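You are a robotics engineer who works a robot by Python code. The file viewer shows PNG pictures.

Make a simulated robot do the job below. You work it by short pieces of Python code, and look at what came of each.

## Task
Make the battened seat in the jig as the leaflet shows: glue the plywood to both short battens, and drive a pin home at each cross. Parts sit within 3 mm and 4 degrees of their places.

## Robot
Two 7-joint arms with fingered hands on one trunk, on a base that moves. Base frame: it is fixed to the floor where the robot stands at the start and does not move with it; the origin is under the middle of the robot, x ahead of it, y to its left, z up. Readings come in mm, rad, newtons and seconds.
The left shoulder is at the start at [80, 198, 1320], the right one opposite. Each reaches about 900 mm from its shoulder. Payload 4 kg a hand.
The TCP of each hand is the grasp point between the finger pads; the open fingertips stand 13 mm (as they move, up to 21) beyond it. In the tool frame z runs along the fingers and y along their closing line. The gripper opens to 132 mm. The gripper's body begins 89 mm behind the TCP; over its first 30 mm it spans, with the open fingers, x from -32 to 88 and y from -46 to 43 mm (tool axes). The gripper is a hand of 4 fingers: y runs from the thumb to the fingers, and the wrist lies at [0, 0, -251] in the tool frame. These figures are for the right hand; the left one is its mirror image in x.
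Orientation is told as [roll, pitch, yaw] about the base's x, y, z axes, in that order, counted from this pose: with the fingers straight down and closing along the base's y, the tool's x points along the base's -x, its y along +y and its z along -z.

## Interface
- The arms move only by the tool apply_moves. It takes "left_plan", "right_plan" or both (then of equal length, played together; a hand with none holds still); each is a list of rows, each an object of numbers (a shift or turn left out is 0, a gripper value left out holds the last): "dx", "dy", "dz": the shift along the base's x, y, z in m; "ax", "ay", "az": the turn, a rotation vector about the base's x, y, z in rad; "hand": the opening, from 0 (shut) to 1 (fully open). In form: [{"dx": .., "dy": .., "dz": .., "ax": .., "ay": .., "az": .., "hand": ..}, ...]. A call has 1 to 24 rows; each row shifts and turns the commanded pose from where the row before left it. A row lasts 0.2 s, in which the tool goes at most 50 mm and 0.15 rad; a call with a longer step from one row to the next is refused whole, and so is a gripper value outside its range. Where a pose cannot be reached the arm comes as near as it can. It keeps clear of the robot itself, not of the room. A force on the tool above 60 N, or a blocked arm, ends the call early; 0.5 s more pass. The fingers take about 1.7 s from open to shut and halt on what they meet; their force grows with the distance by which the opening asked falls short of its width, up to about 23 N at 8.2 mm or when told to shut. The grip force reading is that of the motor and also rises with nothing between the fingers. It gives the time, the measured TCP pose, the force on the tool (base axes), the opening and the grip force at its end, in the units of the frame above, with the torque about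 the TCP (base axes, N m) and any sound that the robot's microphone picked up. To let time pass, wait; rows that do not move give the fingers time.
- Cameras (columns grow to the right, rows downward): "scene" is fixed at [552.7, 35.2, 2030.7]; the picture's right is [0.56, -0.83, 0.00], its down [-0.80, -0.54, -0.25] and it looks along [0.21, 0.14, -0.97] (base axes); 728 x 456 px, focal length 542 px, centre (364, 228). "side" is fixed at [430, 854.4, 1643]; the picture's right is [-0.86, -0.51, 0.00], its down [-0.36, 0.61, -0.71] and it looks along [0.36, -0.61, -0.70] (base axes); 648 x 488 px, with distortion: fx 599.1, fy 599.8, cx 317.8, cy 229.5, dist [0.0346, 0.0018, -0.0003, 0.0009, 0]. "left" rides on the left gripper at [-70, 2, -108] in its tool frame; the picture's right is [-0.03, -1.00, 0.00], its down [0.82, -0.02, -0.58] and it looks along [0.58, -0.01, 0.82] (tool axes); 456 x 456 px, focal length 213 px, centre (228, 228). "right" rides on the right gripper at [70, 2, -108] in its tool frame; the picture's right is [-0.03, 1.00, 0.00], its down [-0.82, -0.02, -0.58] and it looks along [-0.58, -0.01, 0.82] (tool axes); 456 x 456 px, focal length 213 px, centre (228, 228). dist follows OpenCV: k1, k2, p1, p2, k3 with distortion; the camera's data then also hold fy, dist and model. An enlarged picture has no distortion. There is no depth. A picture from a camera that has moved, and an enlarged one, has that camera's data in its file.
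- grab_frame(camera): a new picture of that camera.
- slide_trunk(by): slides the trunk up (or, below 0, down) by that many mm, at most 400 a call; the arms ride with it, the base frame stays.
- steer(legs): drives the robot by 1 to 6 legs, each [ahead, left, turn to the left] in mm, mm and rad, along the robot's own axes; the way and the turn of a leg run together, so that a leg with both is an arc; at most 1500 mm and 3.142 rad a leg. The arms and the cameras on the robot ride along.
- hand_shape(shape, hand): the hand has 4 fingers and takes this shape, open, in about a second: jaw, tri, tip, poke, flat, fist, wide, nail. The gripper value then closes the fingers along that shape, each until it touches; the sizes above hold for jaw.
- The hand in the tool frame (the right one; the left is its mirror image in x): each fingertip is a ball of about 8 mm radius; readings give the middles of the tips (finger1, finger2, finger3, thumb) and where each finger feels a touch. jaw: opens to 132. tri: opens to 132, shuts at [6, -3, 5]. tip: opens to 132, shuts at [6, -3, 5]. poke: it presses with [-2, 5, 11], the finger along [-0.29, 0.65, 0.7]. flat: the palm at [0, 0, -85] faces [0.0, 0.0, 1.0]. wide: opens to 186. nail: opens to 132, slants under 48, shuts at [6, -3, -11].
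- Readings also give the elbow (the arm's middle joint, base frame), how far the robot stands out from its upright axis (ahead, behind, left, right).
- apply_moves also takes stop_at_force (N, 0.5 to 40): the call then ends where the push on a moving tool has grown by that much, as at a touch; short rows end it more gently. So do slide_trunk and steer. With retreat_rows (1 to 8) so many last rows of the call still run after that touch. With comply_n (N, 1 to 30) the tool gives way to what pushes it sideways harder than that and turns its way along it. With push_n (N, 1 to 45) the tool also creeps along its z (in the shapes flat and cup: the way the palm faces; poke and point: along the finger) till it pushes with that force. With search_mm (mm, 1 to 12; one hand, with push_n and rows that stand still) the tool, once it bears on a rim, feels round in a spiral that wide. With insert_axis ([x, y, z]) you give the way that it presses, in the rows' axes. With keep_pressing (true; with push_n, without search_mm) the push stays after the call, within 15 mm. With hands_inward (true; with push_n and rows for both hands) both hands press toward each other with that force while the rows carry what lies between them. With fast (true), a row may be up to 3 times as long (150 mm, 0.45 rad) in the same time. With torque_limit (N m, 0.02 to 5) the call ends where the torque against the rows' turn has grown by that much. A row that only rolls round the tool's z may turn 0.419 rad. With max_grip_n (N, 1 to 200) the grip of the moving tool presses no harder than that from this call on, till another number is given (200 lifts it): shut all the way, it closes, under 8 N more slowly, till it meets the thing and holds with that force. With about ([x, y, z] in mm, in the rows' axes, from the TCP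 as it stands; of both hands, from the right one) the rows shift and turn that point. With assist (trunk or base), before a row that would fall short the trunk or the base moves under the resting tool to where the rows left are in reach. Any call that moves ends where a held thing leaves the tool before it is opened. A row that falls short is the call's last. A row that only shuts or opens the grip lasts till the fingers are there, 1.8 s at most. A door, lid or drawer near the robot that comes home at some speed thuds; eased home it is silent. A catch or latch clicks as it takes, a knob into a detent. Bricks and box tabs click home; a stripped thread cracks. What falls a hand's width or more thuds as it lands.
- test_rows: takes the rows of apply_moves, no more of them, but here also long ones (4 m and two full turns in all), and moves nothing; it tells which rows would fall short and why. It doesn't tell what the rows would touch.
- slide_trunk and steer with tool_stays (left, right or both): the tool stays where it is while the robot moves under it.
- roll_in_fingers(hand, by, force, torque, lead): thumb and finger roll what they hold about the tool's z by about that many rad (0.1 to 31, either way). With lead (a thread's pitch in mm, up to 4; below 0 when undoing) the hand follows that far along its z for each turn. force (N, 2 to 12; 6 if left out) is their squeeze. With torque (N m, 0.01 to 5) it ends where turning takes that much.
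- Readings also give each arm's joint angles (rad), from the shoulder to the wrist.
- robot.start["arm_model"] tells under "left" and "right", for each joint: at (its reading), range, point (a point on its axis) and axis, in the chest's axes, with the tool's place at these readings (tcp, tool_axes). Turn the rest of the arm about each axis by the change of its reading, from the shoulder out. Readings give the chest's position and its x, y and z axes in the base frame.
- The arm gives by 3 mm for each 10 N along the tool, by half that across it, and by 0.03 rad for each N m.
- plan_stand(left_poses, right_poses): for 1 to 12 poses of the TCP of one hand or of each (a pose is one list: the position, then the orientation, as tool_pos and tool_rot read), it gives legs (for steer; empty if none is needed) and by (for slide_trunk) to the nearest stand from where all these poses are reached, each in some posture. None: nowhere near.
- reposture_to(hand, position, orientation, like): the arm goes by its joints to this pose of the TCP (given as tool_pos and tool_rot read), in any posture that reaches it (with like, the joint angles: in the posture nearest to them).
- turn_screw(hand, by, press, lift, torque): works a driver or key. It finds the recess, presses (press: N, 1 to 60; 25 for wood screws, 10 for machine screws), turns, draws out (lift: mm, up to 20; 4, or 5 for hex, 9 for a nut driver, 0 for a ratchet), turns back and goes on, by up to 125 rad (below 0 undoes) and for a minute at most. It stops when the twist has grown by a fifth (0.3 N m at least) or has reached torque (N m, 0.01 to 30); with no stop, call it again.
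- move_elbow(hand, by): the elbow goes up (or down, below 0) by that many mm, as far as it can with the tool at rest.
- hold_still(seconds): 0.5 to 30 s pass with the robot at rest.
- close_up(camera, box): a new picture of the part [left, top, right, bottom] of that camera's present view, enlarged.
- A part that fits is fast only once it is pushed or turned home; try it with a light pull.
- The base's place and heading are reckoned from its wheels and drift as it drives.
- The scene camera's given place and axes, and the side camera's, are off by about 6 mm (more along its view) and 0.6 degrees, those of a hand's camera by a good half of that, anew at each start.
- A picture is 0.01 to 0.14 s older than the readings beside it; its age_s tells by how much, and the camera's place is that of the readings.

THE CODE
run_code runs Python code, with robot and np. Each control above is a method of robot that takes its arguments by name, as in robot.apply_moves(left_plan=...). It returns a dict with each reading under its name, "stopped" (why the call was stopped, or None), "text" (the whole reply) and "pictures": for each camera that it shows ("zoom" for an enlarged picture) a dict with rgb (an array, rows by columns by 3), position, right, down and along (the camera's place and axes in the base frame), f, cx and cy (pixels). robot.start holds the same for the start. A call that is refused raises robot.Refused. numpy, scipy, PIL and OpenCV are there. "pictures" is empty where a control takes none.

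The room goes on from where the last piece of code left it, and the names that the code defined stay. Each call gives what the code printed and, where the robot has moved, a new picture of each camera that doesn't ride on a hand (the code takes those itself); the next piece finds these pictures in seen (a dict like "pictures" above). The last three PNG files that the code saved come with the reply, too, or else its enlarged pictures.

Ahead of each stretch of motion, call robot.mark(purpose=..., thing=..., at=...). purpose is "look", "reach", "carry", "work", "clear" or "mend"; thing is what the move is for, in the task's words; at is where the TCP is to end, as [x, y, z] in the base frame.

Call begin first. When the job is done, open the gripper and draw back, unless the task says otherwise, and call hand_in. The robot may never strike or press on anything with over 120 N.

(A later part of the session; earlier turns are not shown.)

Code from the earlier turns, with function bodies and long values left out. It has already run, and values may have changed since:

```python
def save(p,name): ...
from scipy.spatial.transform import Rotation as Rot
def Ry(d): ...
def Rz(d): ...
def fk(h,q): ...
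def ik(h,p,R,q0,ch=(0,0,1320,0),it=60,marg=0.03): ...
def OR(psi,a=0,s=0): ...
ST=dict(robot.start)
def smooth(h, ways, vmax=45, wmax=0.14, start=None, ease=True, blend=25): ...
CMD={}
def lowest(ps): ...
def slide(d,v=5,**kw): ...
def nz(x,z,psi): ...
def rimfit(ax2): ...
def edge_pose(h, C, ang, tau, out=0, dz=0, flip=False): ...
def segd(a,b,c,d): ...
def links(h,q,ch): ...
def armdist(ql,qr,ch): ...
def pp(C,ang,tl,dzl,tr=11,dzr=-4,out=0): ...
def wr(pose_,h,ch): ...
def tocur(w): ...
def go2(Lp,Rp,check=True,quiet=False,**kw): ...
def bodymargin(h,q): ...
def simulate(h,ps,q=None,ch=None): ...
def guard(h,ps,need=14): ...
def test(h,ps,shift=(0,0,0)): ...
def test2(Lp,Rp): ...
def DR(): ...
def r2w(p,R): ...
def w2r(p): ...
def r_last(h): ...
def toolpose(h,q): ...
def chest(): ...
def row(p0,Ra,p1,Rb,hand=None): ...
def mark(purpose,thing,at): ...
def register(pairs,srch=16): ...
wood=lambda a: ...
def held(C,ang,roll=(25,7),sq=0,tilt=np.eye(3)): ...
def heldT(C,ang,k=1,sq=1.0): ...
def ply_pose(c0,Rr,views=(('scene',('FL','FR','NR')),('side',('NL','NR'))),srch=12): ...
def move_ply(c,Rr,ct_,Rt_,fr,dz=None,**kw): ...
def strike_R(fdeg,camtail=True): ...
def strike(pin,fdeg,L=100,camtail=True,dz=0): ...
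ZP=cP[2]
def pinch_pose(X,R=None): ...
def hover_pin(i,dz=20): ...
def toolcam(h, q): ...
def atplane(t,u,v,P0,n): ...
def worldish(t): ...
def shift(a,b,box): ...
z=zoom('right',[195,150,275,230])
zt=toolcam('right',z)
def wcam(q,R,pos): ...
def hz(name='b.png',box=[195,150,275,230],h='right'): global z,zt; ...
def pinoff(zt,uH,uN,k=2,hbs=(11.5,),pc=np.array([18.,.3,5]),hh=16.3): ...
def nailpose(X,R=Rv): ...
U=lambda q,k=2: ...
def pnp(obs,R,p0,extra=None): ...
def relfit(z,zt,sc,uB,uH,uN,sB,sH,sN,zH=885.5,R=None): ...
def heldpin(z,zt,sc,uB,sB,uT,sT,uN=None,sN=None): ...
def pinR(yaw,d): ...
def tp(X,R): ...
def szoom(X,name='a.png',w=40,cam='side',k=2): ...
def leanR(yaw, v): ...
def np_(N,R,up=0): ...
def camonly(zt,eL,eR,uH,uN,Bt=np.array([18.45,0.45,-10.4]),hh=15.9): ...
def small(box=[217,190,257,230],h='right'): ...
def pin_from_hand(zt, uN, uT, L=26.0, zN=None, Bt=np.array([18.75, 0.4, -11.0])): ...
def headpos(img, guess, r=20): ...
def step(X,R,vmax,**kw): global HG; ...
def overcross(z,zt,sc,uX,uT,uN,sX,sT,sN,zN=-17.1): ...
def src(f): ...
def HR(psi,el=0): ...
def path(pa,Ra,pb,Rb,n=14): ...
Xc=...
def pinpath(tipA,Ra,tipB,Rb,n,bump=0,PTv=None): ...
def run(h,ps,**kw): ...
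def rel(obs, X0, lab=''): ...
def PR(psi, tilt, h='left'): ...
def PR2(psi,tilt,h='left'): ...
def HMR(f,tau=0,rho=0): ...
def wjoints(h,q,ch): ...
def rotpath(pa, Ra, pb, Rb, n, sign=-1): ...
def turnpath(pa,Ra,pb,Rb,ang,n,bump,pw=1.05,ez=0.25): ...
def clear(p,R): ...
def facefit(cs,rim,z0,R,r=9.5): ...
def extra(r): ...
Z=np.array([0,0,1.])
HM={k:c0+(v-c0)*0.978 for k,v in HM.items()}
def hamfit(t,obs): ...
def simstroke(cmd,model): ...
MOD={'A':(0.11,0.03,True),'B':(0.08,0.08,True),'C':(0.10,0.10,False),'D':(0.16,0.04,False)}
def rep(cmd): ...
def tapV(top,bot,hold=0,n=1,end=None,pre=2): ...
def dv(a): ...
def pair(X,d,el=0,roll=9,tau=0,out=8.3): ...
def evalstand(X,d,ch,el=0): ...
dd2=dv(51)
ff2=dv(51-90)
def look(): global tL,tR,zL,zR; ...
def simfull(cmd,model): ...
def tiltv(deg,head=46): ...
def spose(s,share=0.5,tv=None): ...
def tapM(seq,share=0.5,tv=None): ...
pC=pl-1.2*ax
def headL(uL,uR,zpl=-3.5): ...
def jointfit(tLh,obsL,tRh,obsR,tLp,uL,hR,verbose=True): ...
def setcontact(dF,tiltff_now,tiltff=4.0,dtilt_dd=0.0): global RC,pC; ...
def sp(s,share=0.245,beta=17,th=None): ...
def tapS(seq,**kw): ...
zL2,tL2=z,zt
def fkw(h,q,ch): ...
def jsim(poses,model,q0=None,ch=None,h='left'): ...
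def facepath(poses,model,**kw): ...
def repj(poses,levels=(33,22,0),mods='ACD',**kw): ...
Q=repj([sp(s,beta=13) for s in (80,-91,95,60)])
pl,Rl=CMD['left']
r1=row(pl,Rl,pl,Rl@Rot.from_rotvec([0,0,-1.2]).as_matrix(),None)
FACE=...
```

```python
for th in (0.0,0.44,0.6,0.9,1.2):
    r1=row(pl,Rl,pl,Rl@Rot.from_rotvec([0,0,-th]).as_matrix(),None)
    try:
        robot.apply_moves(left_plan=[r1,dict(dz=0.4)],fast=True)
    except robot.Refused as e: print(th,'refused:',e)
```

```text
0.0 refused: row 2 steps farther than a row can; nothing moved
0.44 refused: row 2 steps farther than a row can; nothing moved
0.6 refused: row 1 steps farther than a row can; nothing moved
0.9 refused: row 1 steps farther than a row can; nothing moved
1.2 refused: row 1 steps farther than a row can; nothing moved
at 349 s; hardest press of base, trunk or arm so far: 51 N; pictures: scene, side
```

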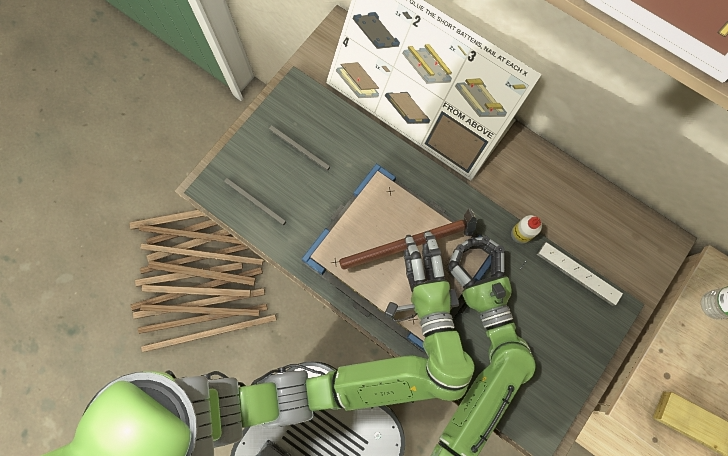

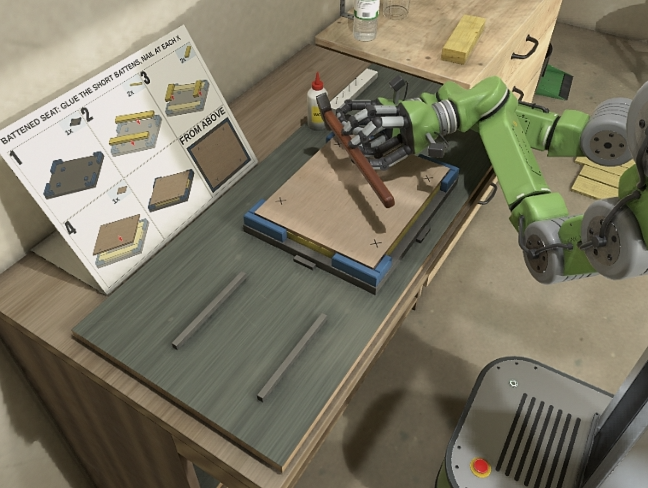

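```python
import linecache
ks=sorted([k for k in linecache.cache if str(k).startswith('code')],key=lambda s:int(s[4:]))
print(len(ks),ks[0],ks[-1])
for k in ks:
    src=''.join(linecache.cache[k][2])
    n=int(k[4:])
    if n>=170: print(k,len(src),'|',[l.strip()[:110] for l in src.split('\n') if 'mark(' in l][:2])
```

```text
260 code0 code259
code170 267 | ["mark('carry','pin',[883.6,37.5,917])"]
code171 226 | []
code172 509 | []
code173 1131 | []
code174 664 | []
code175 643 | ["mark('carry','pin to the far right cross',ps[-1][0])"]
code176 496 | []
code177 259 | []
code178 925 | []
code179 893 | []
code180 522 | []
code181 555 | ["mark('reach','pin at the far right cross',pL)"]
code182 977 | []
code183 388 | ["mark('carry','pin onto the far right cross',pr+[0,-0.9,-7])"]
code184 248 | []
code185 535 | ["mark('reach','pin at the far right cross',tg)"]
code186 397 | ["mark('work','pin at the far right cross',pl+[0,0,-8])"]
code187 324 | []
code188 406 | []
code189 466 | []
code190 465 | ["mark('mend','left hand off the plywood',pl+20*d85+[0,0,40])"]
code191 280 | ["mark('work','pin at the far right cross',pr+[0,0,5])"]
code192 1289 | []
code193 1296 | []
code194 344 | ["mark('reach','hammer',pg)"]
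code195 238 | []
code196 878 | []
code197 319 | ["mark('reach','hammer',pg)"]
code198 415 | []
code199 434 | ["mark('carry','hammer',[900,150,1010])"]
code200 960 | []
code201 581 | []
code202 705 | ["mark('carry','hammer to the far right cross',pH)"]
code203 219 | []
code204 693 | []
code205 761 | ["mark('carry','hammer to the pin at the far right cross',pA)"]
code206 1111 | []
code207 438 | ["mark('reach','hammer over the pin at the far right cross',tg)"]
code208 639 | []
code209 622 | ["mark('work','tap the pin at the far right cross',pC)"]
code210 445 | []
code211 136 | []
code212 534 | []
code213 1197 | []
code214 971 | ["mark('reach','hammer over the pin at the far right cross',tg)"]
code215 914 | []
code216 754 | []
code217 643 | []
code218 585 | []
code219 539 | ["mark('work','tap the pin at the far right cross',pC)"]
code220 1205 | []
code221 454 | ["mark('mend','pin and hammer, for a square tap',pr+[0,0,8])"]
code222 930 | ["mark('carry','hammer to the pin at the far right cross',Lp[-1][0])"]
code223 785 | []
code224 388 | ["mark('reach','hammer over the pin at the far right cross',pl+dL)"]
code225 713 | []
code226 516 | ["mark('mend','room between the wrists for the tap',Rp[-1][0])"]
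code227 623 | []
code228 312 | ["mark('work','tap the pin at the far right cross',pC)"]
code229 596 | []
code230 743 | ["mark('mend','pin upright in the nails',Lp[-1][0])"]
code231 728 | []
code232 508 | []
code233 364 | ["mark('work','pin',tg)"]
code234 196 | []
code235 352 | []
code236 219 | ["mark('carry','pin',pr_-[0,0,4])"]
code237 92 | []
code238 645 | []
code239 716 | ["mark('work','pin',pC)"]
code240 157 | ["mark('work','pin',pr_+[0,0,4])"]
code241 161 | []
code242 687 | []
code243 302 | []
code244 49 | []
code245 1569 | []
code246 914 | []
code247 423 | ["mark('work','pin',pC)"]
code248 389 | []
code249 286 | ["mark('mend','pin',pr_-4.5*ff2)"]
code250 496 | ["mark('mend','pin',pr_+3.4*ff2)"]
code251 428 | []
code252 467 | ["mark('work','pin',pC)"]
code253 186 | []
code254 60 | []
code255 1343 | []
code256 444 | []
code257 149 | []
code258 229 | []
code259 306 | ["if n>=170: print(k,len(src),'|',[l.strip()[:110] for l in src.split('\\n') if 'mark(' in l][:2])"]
at 349 s; hardest press of base, trunk or arm so far: 51 N; pictures: none, as the robot has not moved
```

```python
pr_,RR=CMD['right']
mark('mend','pin',pr_-4.5*ff2)
a=pr_-0.7*dd2
r=run('right',[(a-1.8*ff2,RR),(a-3.5*ff2,RR),(a-4.8*ff2,RR),(a-4.8*ff2,RR),(a-4.8*ff2,RR),(a-4.8*ff2,RR)])
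hz('b.png',[207,215,267,275],'right');zR,tR=z,zt
```

```text
t 350.4 stopped: None
  right [880.7, 1.7, 948.8] [ 95.3  89.4 -33.9] F [1.8, -0.2, 3.3] T [-0.03, 0.0, 0.0] gap 0.0 grip 5.0 q [0.019, -0.286, 0.833, 0.997, 1.878, -1.054, 0.234]
  >> right joints allow a turn about the tool's z of: [3.142, -3.316] | hardest press of base, trunk or arm so far: 51 N | stops so far: 2
 tips [[18.0, 5.2, -10.3], [-18.3, 6.2, -10.5], [-18.1, -5.4, -11.0], [18.5, -6.2, -11.0]] touch [None, [-18.6, 1.3, -4.5], [-18.6, 0.0, -5.9], None] meanF [0.3, 0.32, 3.8]
at 350 s; hardest press of base, trunk or arm so far: 51 N; pictures: scene, side, b.png
```

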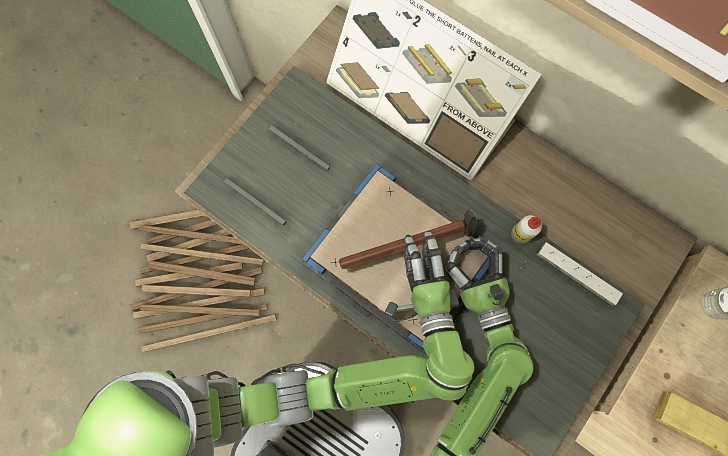

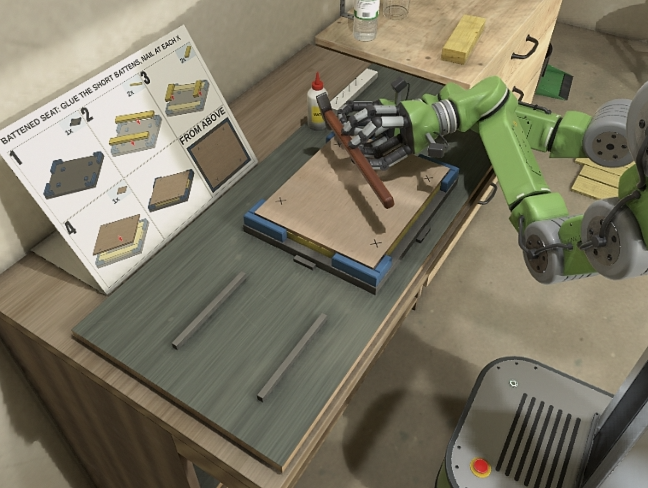

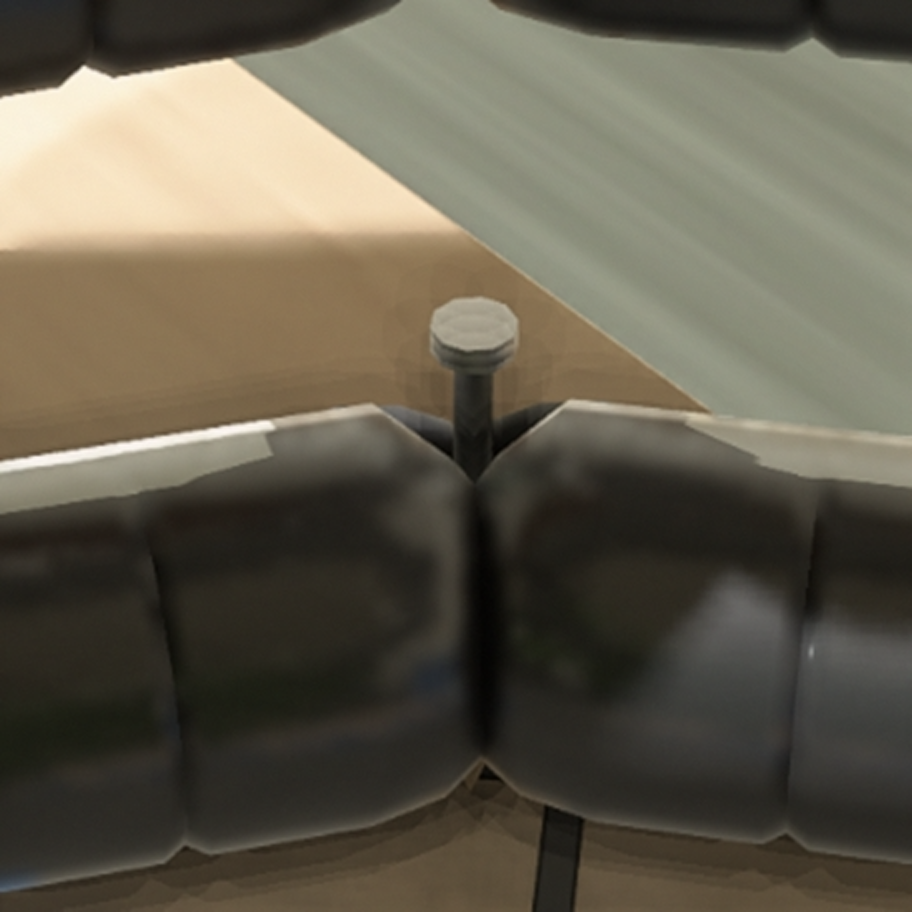

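```python
pr_,RR=CMD['right']
mark('mend','pin',pr_+4.4*ff2)
a=pr_+[0,0,5.5];b=a+5.0*ff2+1.1*dd2;c=b-[0,0,5.2]
r=run('right',[(a,RR),(a,RR),(b,RR),(b,RR),(b,RR),(c,RR),(c,RR),(c,RR),(c,RR)])
hz('b.png',[207,215,267,275],'right');zR,tR=z,zt
hz('c.png',[170,10,290,130],'right');zR3,tR3=z,zt
hz('d.png',[168,270,288,360],'left');zL2,tL2=z,zt
hz('a.png',[128,295,188,355],'left');zL,tL=z,zt
save(np.hstack([U(zR),U(zR3)]),'b.png');save(np.hstack([U(zL2),U(zL)]),'a.png')
```

```text
t 352.7 stopped: None
  right [885.8, -0.2, 948.8] [ 84.9  89.5 -44.2] F [0.5, -0.2, 2.9] T [-0.03, 0.04, -0.02] gap 0.0 grip 5.2 q [0.024, -0.269, 0.827, 0.984, 1.878, -1.061, 0.239]
  >> right joints allow a turn about the tool's z of: [3.142, -3.316] | hardest press of base, trunk or arm so far: 51 N | stops so far: 2
 tips [[18.0, 5.2, -10.3], [-18.3, 6.2, -10.5], [-18.1, -5.4, -11.0], [18.5, -6.2, -11.0]] touch [None, [-18.1, 0.9, -5.2], [-19.0, -0.3, -5.2], None] meanF [-0.03, -0.11, 2.46]
at 353 s; hardest press of base, trunk or arm so far: 51 N; pictures: scene, side, d.png, b.png, a.png
```

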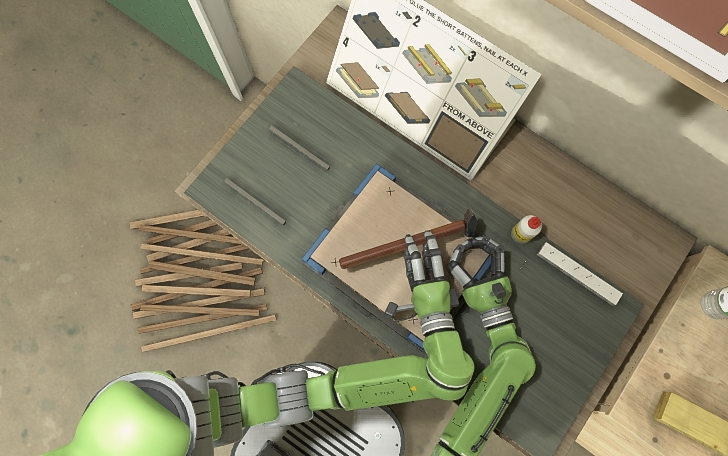

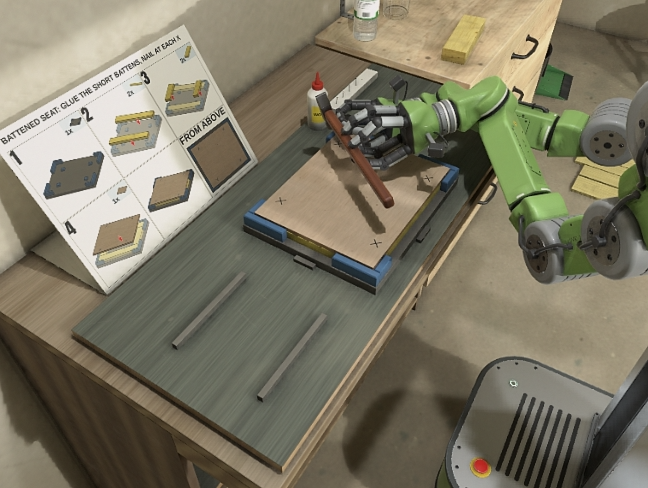

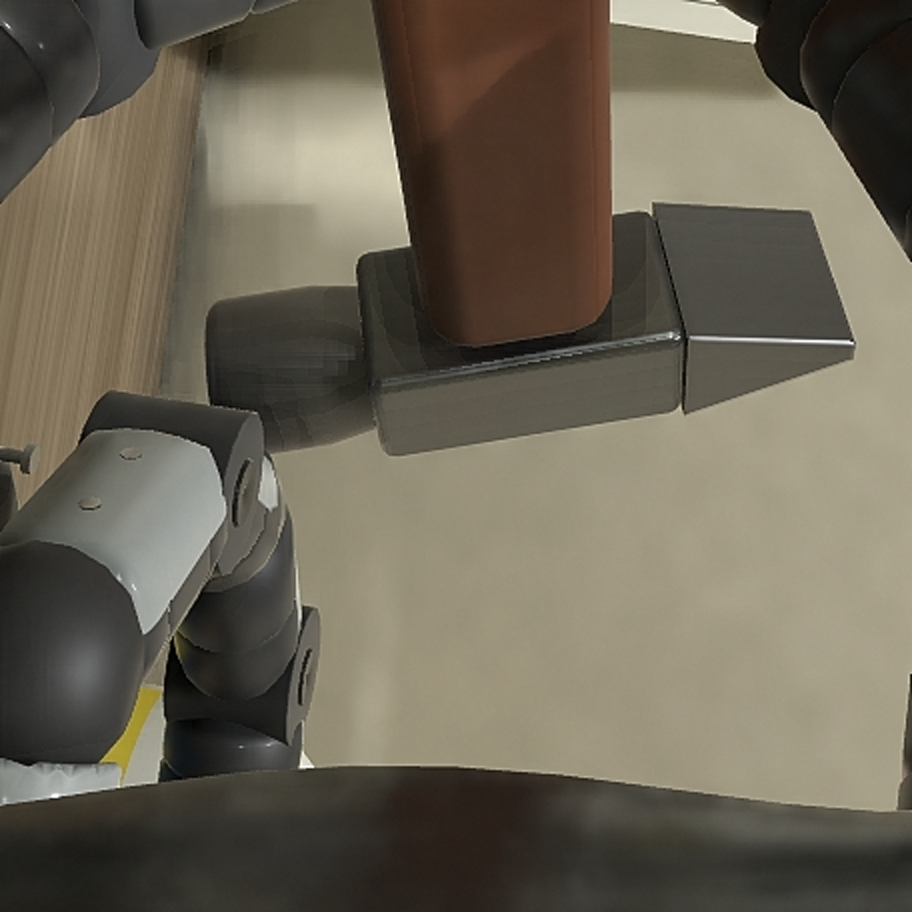

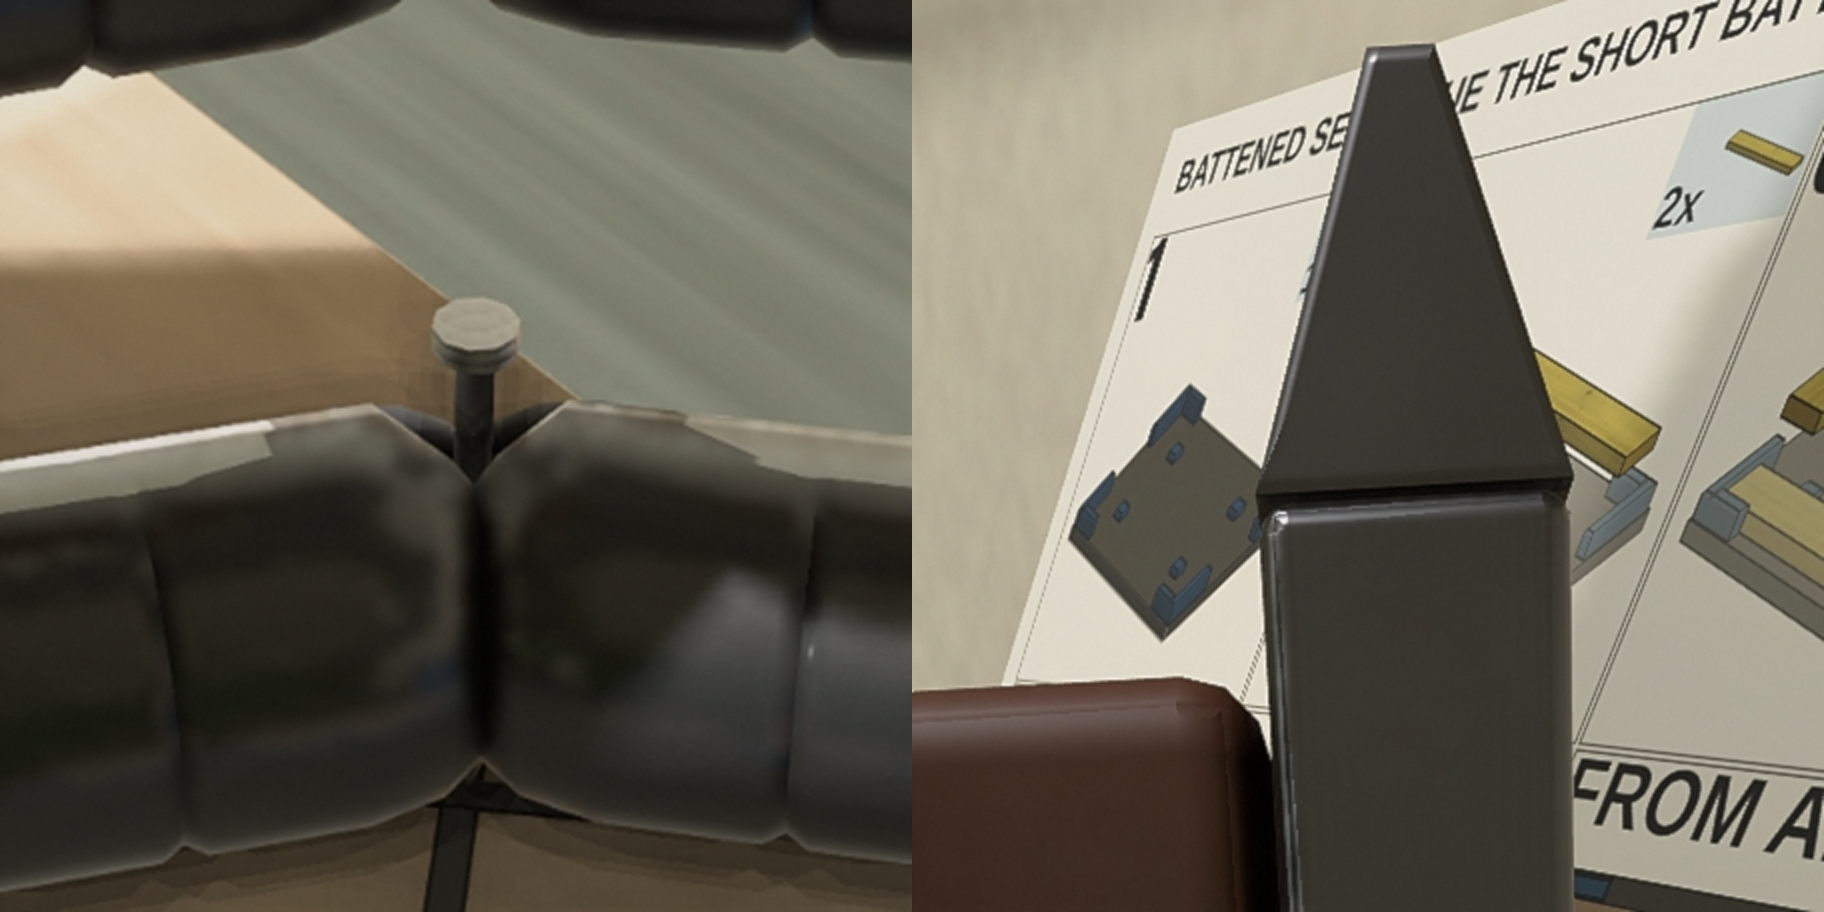

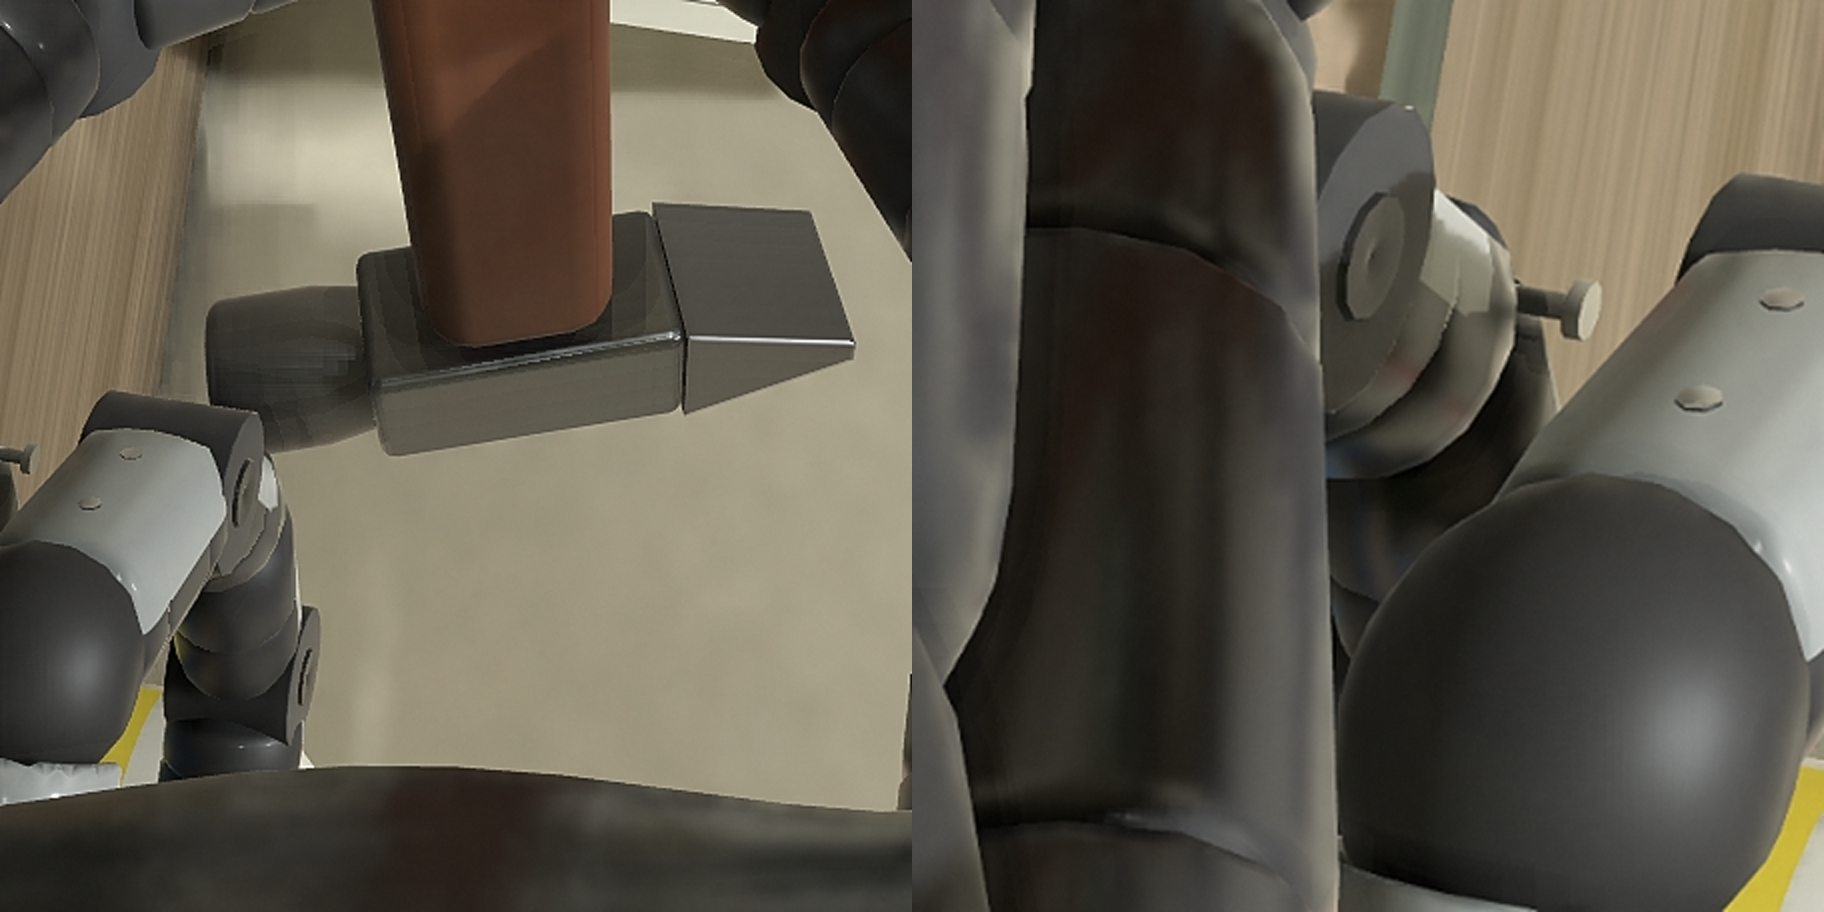

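```python
FACE,RG=hamfit(tL2,dict(pb_hb=(653,203),pb_ht=(686,336),pb_ot=(685,414),pt_hb=(811,211),pt_ht=(853,342),pt_ot=(853,358),bl_ht=(384,383)))
# hammer's own frame in the FACE0 model: e along the handle to the head, u toward the peen, c across
e0=HM['pb_ot']-HM['pb_ht'];u0=(HM['pt_ht']+HM['pt_ot'])/2-(HM['pb_ht']+HM['pb_ot'])/2
print(e0/np.linalg.norm(e0),u0/np.linalg.norm(u0),HM['pb_hb']-HM['pb_ht'])
print(OR(-92.7).round(2))
print(chest(),ST['left_joint angles'],ST['right_joint angles'])
```

```text
rot deg [-5.63 -9.02 -7.22] shift [ 3.36 -0.86  1.11] res 3.0 face [116.   25.2  18.2]
[ 0.99985615 -0.016961    0.        ] [-0.00976835 -0.99995229  0.        ] [-1.40223118  0.23599087 18.582     ]
[[ 0.05  1.    0.  ]
 [ 1.   -0.05  0.  ]
 [ 0.    0.   -1.  ]]
(np.float64(264.7223318911623), np.float64(4.12068327297521), np.float64(1278.9000000000003), np.float64(0.720378979961259)) [-0.82, 0.051, 0.396, 1.457, -0.723, -2.021, -1.272] [0.024, -0.269, 0.827, 0.984, 1.878, -1.061, 0.239]
at 353 s; hardest press of base, trunk or arm so far: 51 N; pictures: none, as the robot has not moved
```

```python
def hamframe(FACE,RG):
    e=RG@np.array([1,-0.0134,0]);e/=np.linalg.norm(e);c=RG@np.array([0,0,1.]);u=np.cross(e,c)
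    return FACE+39.6*u,np.array([e,u,c]).T      # head centre, axes (handle, peen, across) in the tool frame
Hc,HA=hamframe(FACE,RG)
def toolfor(Hw,Aw,Hc=None,HA=None):
    Hc=globals()['Hc'] if Hc is None else Hc;HA=globals()['HA'] if HA is None else HA
    R=Aw@HA.T;return (Hw-R@Hc,R)
def hamA(f,pitch,up=0):
    """hammer axes: handle heading f (to the head), rolled by pitch from upright (peen goes to f+90), tail up by up"""
    e=dv(f);n=dv(f+90);p=np.radians(pitch);u=np.cos(p)*Z+np.sin(p)*n;c=np.cross(u,e)
    A=np.array([e,u,c]).T
    return Rot.from_rotvec(np.radians(up)*n).as_matrix()@A
pl,Rl=CMD['left'];Aw=Rl@HA;Hw=pl+Rl@Hc
print(Hw.round(1),Aw.round(2),np.linalg.det(HA),np.linalg.det(hamA(-35,18)),hamA(-35,18).round(2))
HD=np.array([822,38,923.5])
keys=[(Hw,-35,18,0),(np.array([862,42,985.]),-22,35,0),(np.array([835,55,958.]),15,70,2),(np.array([824,42,945.]),60,88,2),(HD+[0,0,10],87,90,1)]
ways=[toolfor(h,hamA(f,p,u))+(0.0,) for h,f,p,u in keys[1:]]
Lp=smooth('left',ways,vmax=40,wmax=.14)
print(len(Lp))
for p,R,_ in Lp[::2]+Lp[-1:]:
    A=R@HA;h=p+R@Hc
    print(p.round(0),'head',h.round(0),'lowest',round(min((h-39.6*A[:,1])[2]-10*np.hypot(*A[:2,1]),(h+42*A[:,1])[2]-9)-ZP),'tail',(h-267*A[:,0]).round(0),{k:v for k,v in clear(p,R).items() if k in('knO','knI','cam')})
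Q,E,M=simulate('left',Lp);print(Q[::4].round(2),Q[-1].round(2),E.max().round(1),M.min().round(0))
def RB(f,pit):  # left hand about the lying handle: tool x toward the head, fingers pitched by pit below the level (90 = straight down)
    e=dv(f);n=dv(f-90);p=np.radians(pit);zz=np.cos(p)*n-np.sin(p)*Z
    return np.array([e,np.cross(zz,e),zz]).T
Gp=HD-140*dv(87)
sw=[(Gp-4.5*RB(87,a)[:,2],RB(87,a)) for a in np.linspace(90,10,11)]
Q2,E2,M2=simulate('left',sw,Q[-1]);print(Q2[::2].round(2),E2.round(1),M2.round(0))
print(wjoints('left',Q2[-1],chest()).round(0))
pr_,RR=CMD['right']
Rp=smooth('right',[(pr_+[0,0,25]-8*dd2,RR,0.0,15),(np.array([870,-120,1035.]),HR(38,0),0.0),(np.array([880,-290,1065.]),HR(12,0),0.0)],vmax=45)
Qr,Er,Mr=simulate('right',Rp);print(len(Rp),Qr[::3].round(2),Er.max().round(1),Mr.min().round(0))
print([round(armdist(Q[min(i,len(Q)-1)],Qr[min(i,len(Qr)-1)],chest())) for i in range(len(Q))],[round(armdist(q,Qr[-1],chest())) for q in Q2])
```

```text
[898.8   9.4 995.1] [[ 0.81  0.12  0.57]
 [-0.58  0.26  0.77]
 [ 0.05  0.96 -0.28]] -1.0 -0.9999999999999999 [[ 0.82  0.18  0.55]
 [-0.57  0.25  0.78]
 [ 0.    0.95 -0.31]]
20
[797.  74. 990.] head [893.  15. 994.] lowest 40 tail [670. 161. 981.] {'knO': 39.4, 'knI': 37.1, 'cam': 91.6}
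[763.  81. 988.] head [868.  37. 987.] lowest 35 tail [624. 145. 984.] {'knO': 51.4, 'knI': 49.7, 'cam': 115.1}
[749.  68. 982.] head [860.  45. 982.] lowest 33 tail [599. 105. 975.] {'knO': 57.0, 'knI': 58.5, 'cam': 125.1}
[739.  51. 975.] head [853.  49. 975.] lowest 31 tail [586.  55. 967.] {'knO': 62.5, 'knI': 66.3, 'cam': 133.3}
[730.  33. 968.] head [841.  54. 964.] lowest 25 tail [579.   7. 966.] {'knO': 69.4, 'knI': 73.2, 'cam': 142.6}
[734.  11. 963.] head [837.  55. 958.] lowest 23 tail [592. -50. 962.] {'knO': 72.7, 'knI': 77.5, 'cam': 145.0}
[747. -16. 959.] head [836.  54. 955.] lowest 24 tail [ 625. -110.  956.] {'knO': 74.1, 'knI': 80.6, 'cam': 143.5}
[760. -42. 954.] head [829.  48. 949.] lowest 22 tail [ 666. -164.  954.] {'knO': 76.3, 'knI': 83.0, 'cam': 143.8}
[780. -61. 948.] head [824.  43. 942.] lowest 17 tail [ 722. -203.  950.] {'knO': 74.1, 'knI': 80.7, 'cam': 140.3}
[809. -72. 941.] head [823.  40. 935.] lowest 12 tail [ 791. -225.  940.] {'knO': 66.9, 'knI': 74.3, 'cam': 131.8}
[815. -75. 939.] head [822.  38. 933.] lowest 10 tail [ 808. -229.  938.] {'knO': 65.2, 'knI': 72.7, 'cam': 129.8}
[[-0.82  0.07  0.4   1.45 -0.64 -2.1  -1.23]
 [-0.78 -0.03  1.    1.01  0.27 -2.85 -0.41]
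 [-0.68  0.02  1.54  0.26  0.74 -2.81  0.16]
 [-0.63  0.26  1.43  0.08  0.81 -2.6   0.54]
 [-0.6   0.47  1.21  0.04  0.77 -2.37  0.91]] [-0.58  0.74  0.86  0.04  0.73 -2.26  1.17] 0.0 95.0
[[-0.58  0.56  1.02  0.13  0.72 -2.11  1.24]
 [-0.65  0.17  1.27  0.39  0.48 -1.94  1.19]
 [-0.73 -0.13  1.33  0.66  0.18 -1.7   1.16]
 [-0.81 -0.32  1.29  0.86 -0.16 -1.42  1.19]
 [-0.88 -0.41  1.15  0.97 -0.57 -1.17  1.35]
 [-0.93 -0.37  0.93  1.01 -1.06 -1.03  1.68]] [0. 0. 0. 0. 0. 0. 0. 0. 0. 0. 0.] [179. 151. 126. 105.  88.  76.  68.  64.  63.  66.  70.]
[[ 339.  201. 1380.]
 [ 339.  202. 1279.]
 [ 303.  249. 1123.]
 [ 377.  153. 1000.]
 [ 437.   76.  966.]
 [ 563.  -89.  968.]
 [ 632.  -92.  956.]]
10 [[ 0.03 -0.28  0.84  0.99  1.87 -1.06  0.26]
 [ 0.15 -0.46  1.    1.14  1.76 -1.07  0.45]
 [ 0.36 -0.6   1.12  1.27  1.63 -1.    0.57]
 [ 0.49 -0.62  1.18  1.28  1.48 -0.85  0.63]] 0.0 18.0
[127, 139, 155, 165, 166, 175, 193, 217, 246, 263, 259, 254, 248, 243, 237, 231, 225, 220, 216, 215] [208, 208, 210, 213, 218, 223, 224, 211, 202, 200, 205]
at 353 s; hardest press of base, trunk or arm so far: 51 N; pictures: none, as the robot has not moved
```

```python
HcB=np.array([140,0,4.5]);HAB=np.array([[1,0,0],[0,0,-1],[0,-1,0.]]).T   # nominal grip B: e=+x, peen=-z
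print(np.linalg.det(HAB),RB(87,10)@HAB,hamA(87,90))
ch0=chest();ql0=np.array(ST['left_joint angles']);qr0=np.array(ST['right_joint angles'])
for dz in (0,60,110,160):
    ch=(ch0[0],ch0[1],ch0[2]+dz,ch0[3])
    Q,E,M=simulate('left',Lp,ql0,ch);Q2,E2,M2=simulate('left',sw,Q[-1],ch)
    A=hamA(-15,13);Hw_=Xc['FR']+[0,0,26.2]+6*dv(75)+39.6*A[:,1]
    pB,RB_=toolfor(Hw_,A,HcB,HAB)
    up=smooth('left',[(Gp+[0,0,90],RB(87,90)),(pB+[0,0,40],RB_),(pB,RB_)],start=sw[-1]);Q3,E3,M3=simulate('left',up,Q2[-1],ch)
    st=[(pB+s*tiltv(15,75),RB_) for s in (0,50,110,50,0,-50,-100)];Q4,E4,M4=simulate('left',st,Q3[-1],ch)
    qr,e1,e2=ik('right',Xc['FR']+[0,0,35]+3.5*dv(75),HR(75,0),qr0,ch)
    print(dz,'lay',E.max().round(1),'J6min',Q[:,5].min().round(2),'J4min',Q[:,3].min().round(2),'swing',E2.max().round(1),M2.min().round(),'up',E3.max().round(1),'stroke',E4.round(1),Q4[[2,0,6]].round(2).tolist(),'R',round(e1,1),qr.round(2),round(bodymargin('right',qr)),round(armdist(Q4[0],qr,ch)))
```

```text
-1.0 [[ 0.05233596 -0.98345811 -0.1734102 ]
 [ 0.99862953  0.05154086  0.00908804]
 [ 0.          0.17364818 -0.98480775]] [[ 0.05233596 -0.99862953 -0.        ]
 [ 0.99862953  0.05233596  0.        ]
 [ 0.          0.         -1.        ]]
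0 lay 0.0 J6min -2.85 J4min 0.04 swing 0.0 63.0 up 2.4 stroke [ 0.  14.1 44.1 14.1  0.   0.   0. ] [[-0.18, 0.32, 1.65, 0.05, 1.55, -2.85, -0.26], [-0.24, -0.13, 1.52, 0.67, 1.51, -2.81, -0.23], [-0.3, -0.12, 1.1, 0.98, 1.25, -2.53, -0.45]] R 0.0 [ 0.12  0.18  0.64  0.62  2.11 -1.7   0.38] 146 222
60 lay 0.0 J6min -2.85 J4min 0.23 swing 0.0 78.0 up 0.0 stroke [ 0.   0.  14.1  0.   0.   0.   0. ] [[-0.18, -0.04, 1.65, 0.46, 1.55, -2.85, -0.25], [-0.24, -0.13, 1.23, 0.91, 1.39, -2.69, -0.35], [-0.3, -0.08, 0.87, 1.05, 1.1, -2.33, -0.62]] R 0.0 [ 0.12  0.35  0.42  0.46  2.14 -1.71  0.17] 173 222
110 lay 0.0 J6min -2.85 J4min 0.45 swing 0.0 99.0 up 0.0 stroke [0. 0. 0. 0. 0. 0. 0.] [[-0.18, -0.13, 1.51, 0.67, 1.53, -2.84, -0.28], [-0.24, 0.03, 0.72, 1.28, 1.44, -2.74, -0.3], [-0.3, 0.01, 0.62, 1.14, 1.0, -2.19, -0.73]] R 0.5 [ 0.12  0.82 -0.21  0.33  2.2  -1.74 -0.1 ] 238 222
160 lay 0.0 J6min -2.65 J4min 0.46 swing 0.0 114.0 up 0.0 stroke [0. 0. 0. 0. 0. 0. 0.] [[-0.18, -0.1, 1.2, 0.93, 1.5, -2.8, -0.31], [-0.24, 0.14, 0.38, 1.43, 1.27, -2.55, -0.49], [-0.3, 0.13, 0.33, 1.2, 0.91, -2.03, -0.84]] R 36.6 [ 0.12  0.61 -0.13  0.54  2.18 -1.71 -0.04] 212 195
at 353 s; hardest press of base, trunk or arm so far: 51 N; pictures: none, as the robot has not moved
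```

```python
Rp=smooth('right',[(pr_+[0,0,14]-10*dd2,RR,0.0,12),(np.array([870,-120,1030.]),HR(40,0),0.0),(np.array([895,-270,1040.]),HR(22,0),0.0)],vmax=40)
Qr,Er,Mr=simulate('right',Rp);print(len(Rp),Er.max().round(1),Mr.round(0))
Lp2=[(pl+[0,0,6]+8*dd2,Rl,0.0)]+smooth('left',[(pl+[0,0,8]+14*dd2,Rl,0.0,10)]+ways,vmax=40,wmax=.14,start=(pl+[0,0,6]+8*dd2,Rl))
print(len(Lp2))
n=len(Lp2);Rp2=[(pr_,RR,0.0)]+Rp;Rp2+=[Rp2[-1]]*(n-len(Rp2))
print(test2(Lp2[:24],Rp2[:24]))
```

```text
10 0.0 [74. 68. 55. 44. 35. 32. 33. 35. 39. 42.]
22
every row is in reach
left fingertips at the last pose, as now bent (base frame): [[828.0, -89.0, 933.0], [831.0, -54.0, 942.0], [798.0, -47.0, 938.0], [795.0, -85.0, 934.0]]
right fingertips at the last pose, as now bent (base frame): [[890.0, -276.0, 1059.0], [891.0, -277.0, 1023.0], [887.0, -267.0, 1023.0], [886.0, -265.0, 1059.0]]
at 353 s; hardest press of base, trunk or arm so far: 51 N; pictures: scene, side
```

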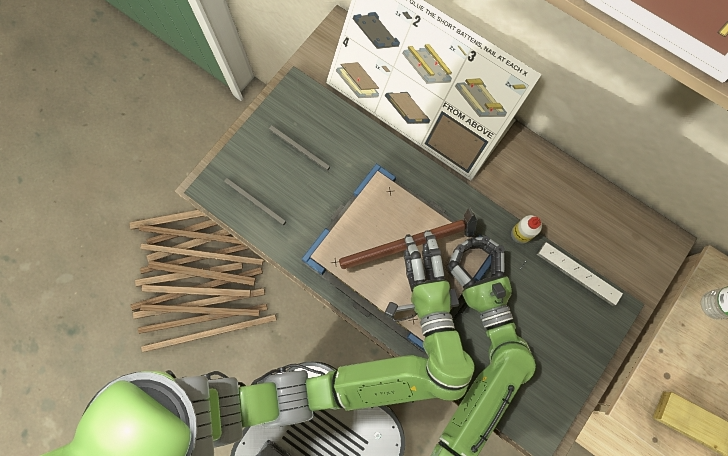

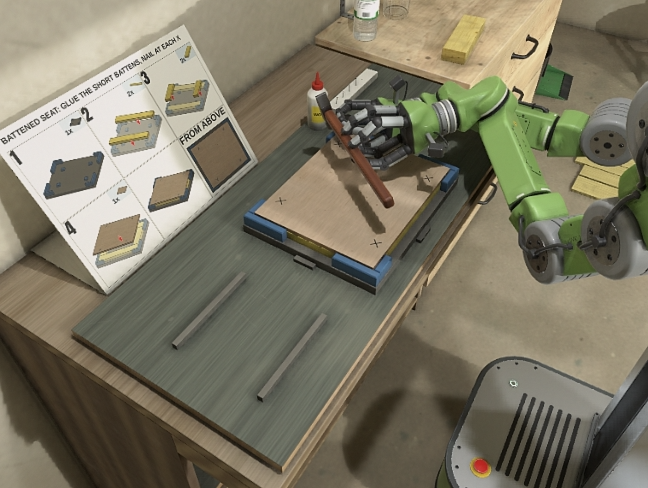

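```python
RING=[np.array([x,s*y,zz]) for x in (-18,18) for s in (-1,1) for y,zz in ((6,-11),(18,-15),(32,-20),(42,-33),(50,-48),(46,-70),(35,-95))]+[np.array([70,0,-115]),np.array([0,0,-130]),np.array([0,0,-190])]
def hampts(p,R,Hc=None,HA=None):
    Hc=globals()['Hc'] if Hc is None else Hc;HA=globals()['HA'] if HA is None else HA
    h=p+R@Hc;A=R@HA
    return np.array([h+t*A[:,1] for t in (-33,-20,0,20,35)]+[h-t*A[:,0] for t in np.arange(20,265,15)])
def gap2(L,Rr):
    a=np.vstack([hampts(L[0],L[1]),[L[0]+L[1]@v for v in RING[:28]]]);b=np.array([Rr[0]+Rr[1]@v for v in RING])
    return np.linalg.norm(a[:,None]-b[None],axis=2).min()-19
Lp2=[(w[0],w[1]) for w in Lp2];Rp2=[(w[0],w[1]) for w in Rp2]
print([round(gap2(a,b)) for a,b in zip(Lp2,Rp2)])
assert min(gap2(a,b) for a,b in zip(Lp2[1:],Rp2[1:]))>3
mark('mend','hammer',Lp2[-1][0])
r=go2(Lp2,Rp2,check=False)
print(r['left_fingertips'],r['chest position'])
hz('a.png',[168,250,288,370],'left');zL2,tL2=z,zt
q=szoom(np.array([820,0,925.]),'b.png',120,'side')
```

```text
[11, 17, 24, 45, 74, 95, 110, 132, 157, 184, 196, 191, 179, 169, 155, 141, 129, 119, 106, 85, 73, 70]
t 357.9 stopped: None
  left [815.9, -70.3, 940.3] [  -5.6    7.4 -101.5] F [0.8, 0.3, -2.7] T [-0.17, 0.05, 0.02] gap 18.0 grip 22.7 q [-0.578, 0.656, 0.871, 0.215, 0.82, -2.4, 1.267]
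  right [897.9, -269.6, 1040.9] [106.7  89.6 -51.4] F [0.8, 0.2, 0.7] T [0.0, -0.03, -0.02] gap 0.0 grip 5.2 q [0.51, -0.457, 1.096, 1.141, 1.691, -1.056, 0.539]
  >> left joints allow a turn about the tool's z of: [4.538, -1.745] | right joints allow a turn about the tool's z of: [2.793, -3.665] | hardest press of base, trunk or arm so far: 51 N | stops so far: 2
   left read-cmd [-2.1  1.3  1.7] meanF None touch [[-19.0, 11.0, 4.5], [17.3, 5.2, 1.6], [18.7, -18.5, 6.6], [-20.3, -13.7, 4.7]]
   right read-cmd [ 0.7 -2.8  0.9] meanF None touch [None, [-18.0, 1.0, -4.9], [-19.3, 0.3, -4.5], None]
[[-18.4, 15.2, 4.3], [18.3, 9.3, -0.7], [18.1, -23.6, 7.7], [-21.4, -18.8, 6.5]] [268.9, 7.4, 1277.9]
at 358 s; hardest press of base, trunk or arm so far: 51 N; pictures: scene, side, a.png, b.png
```

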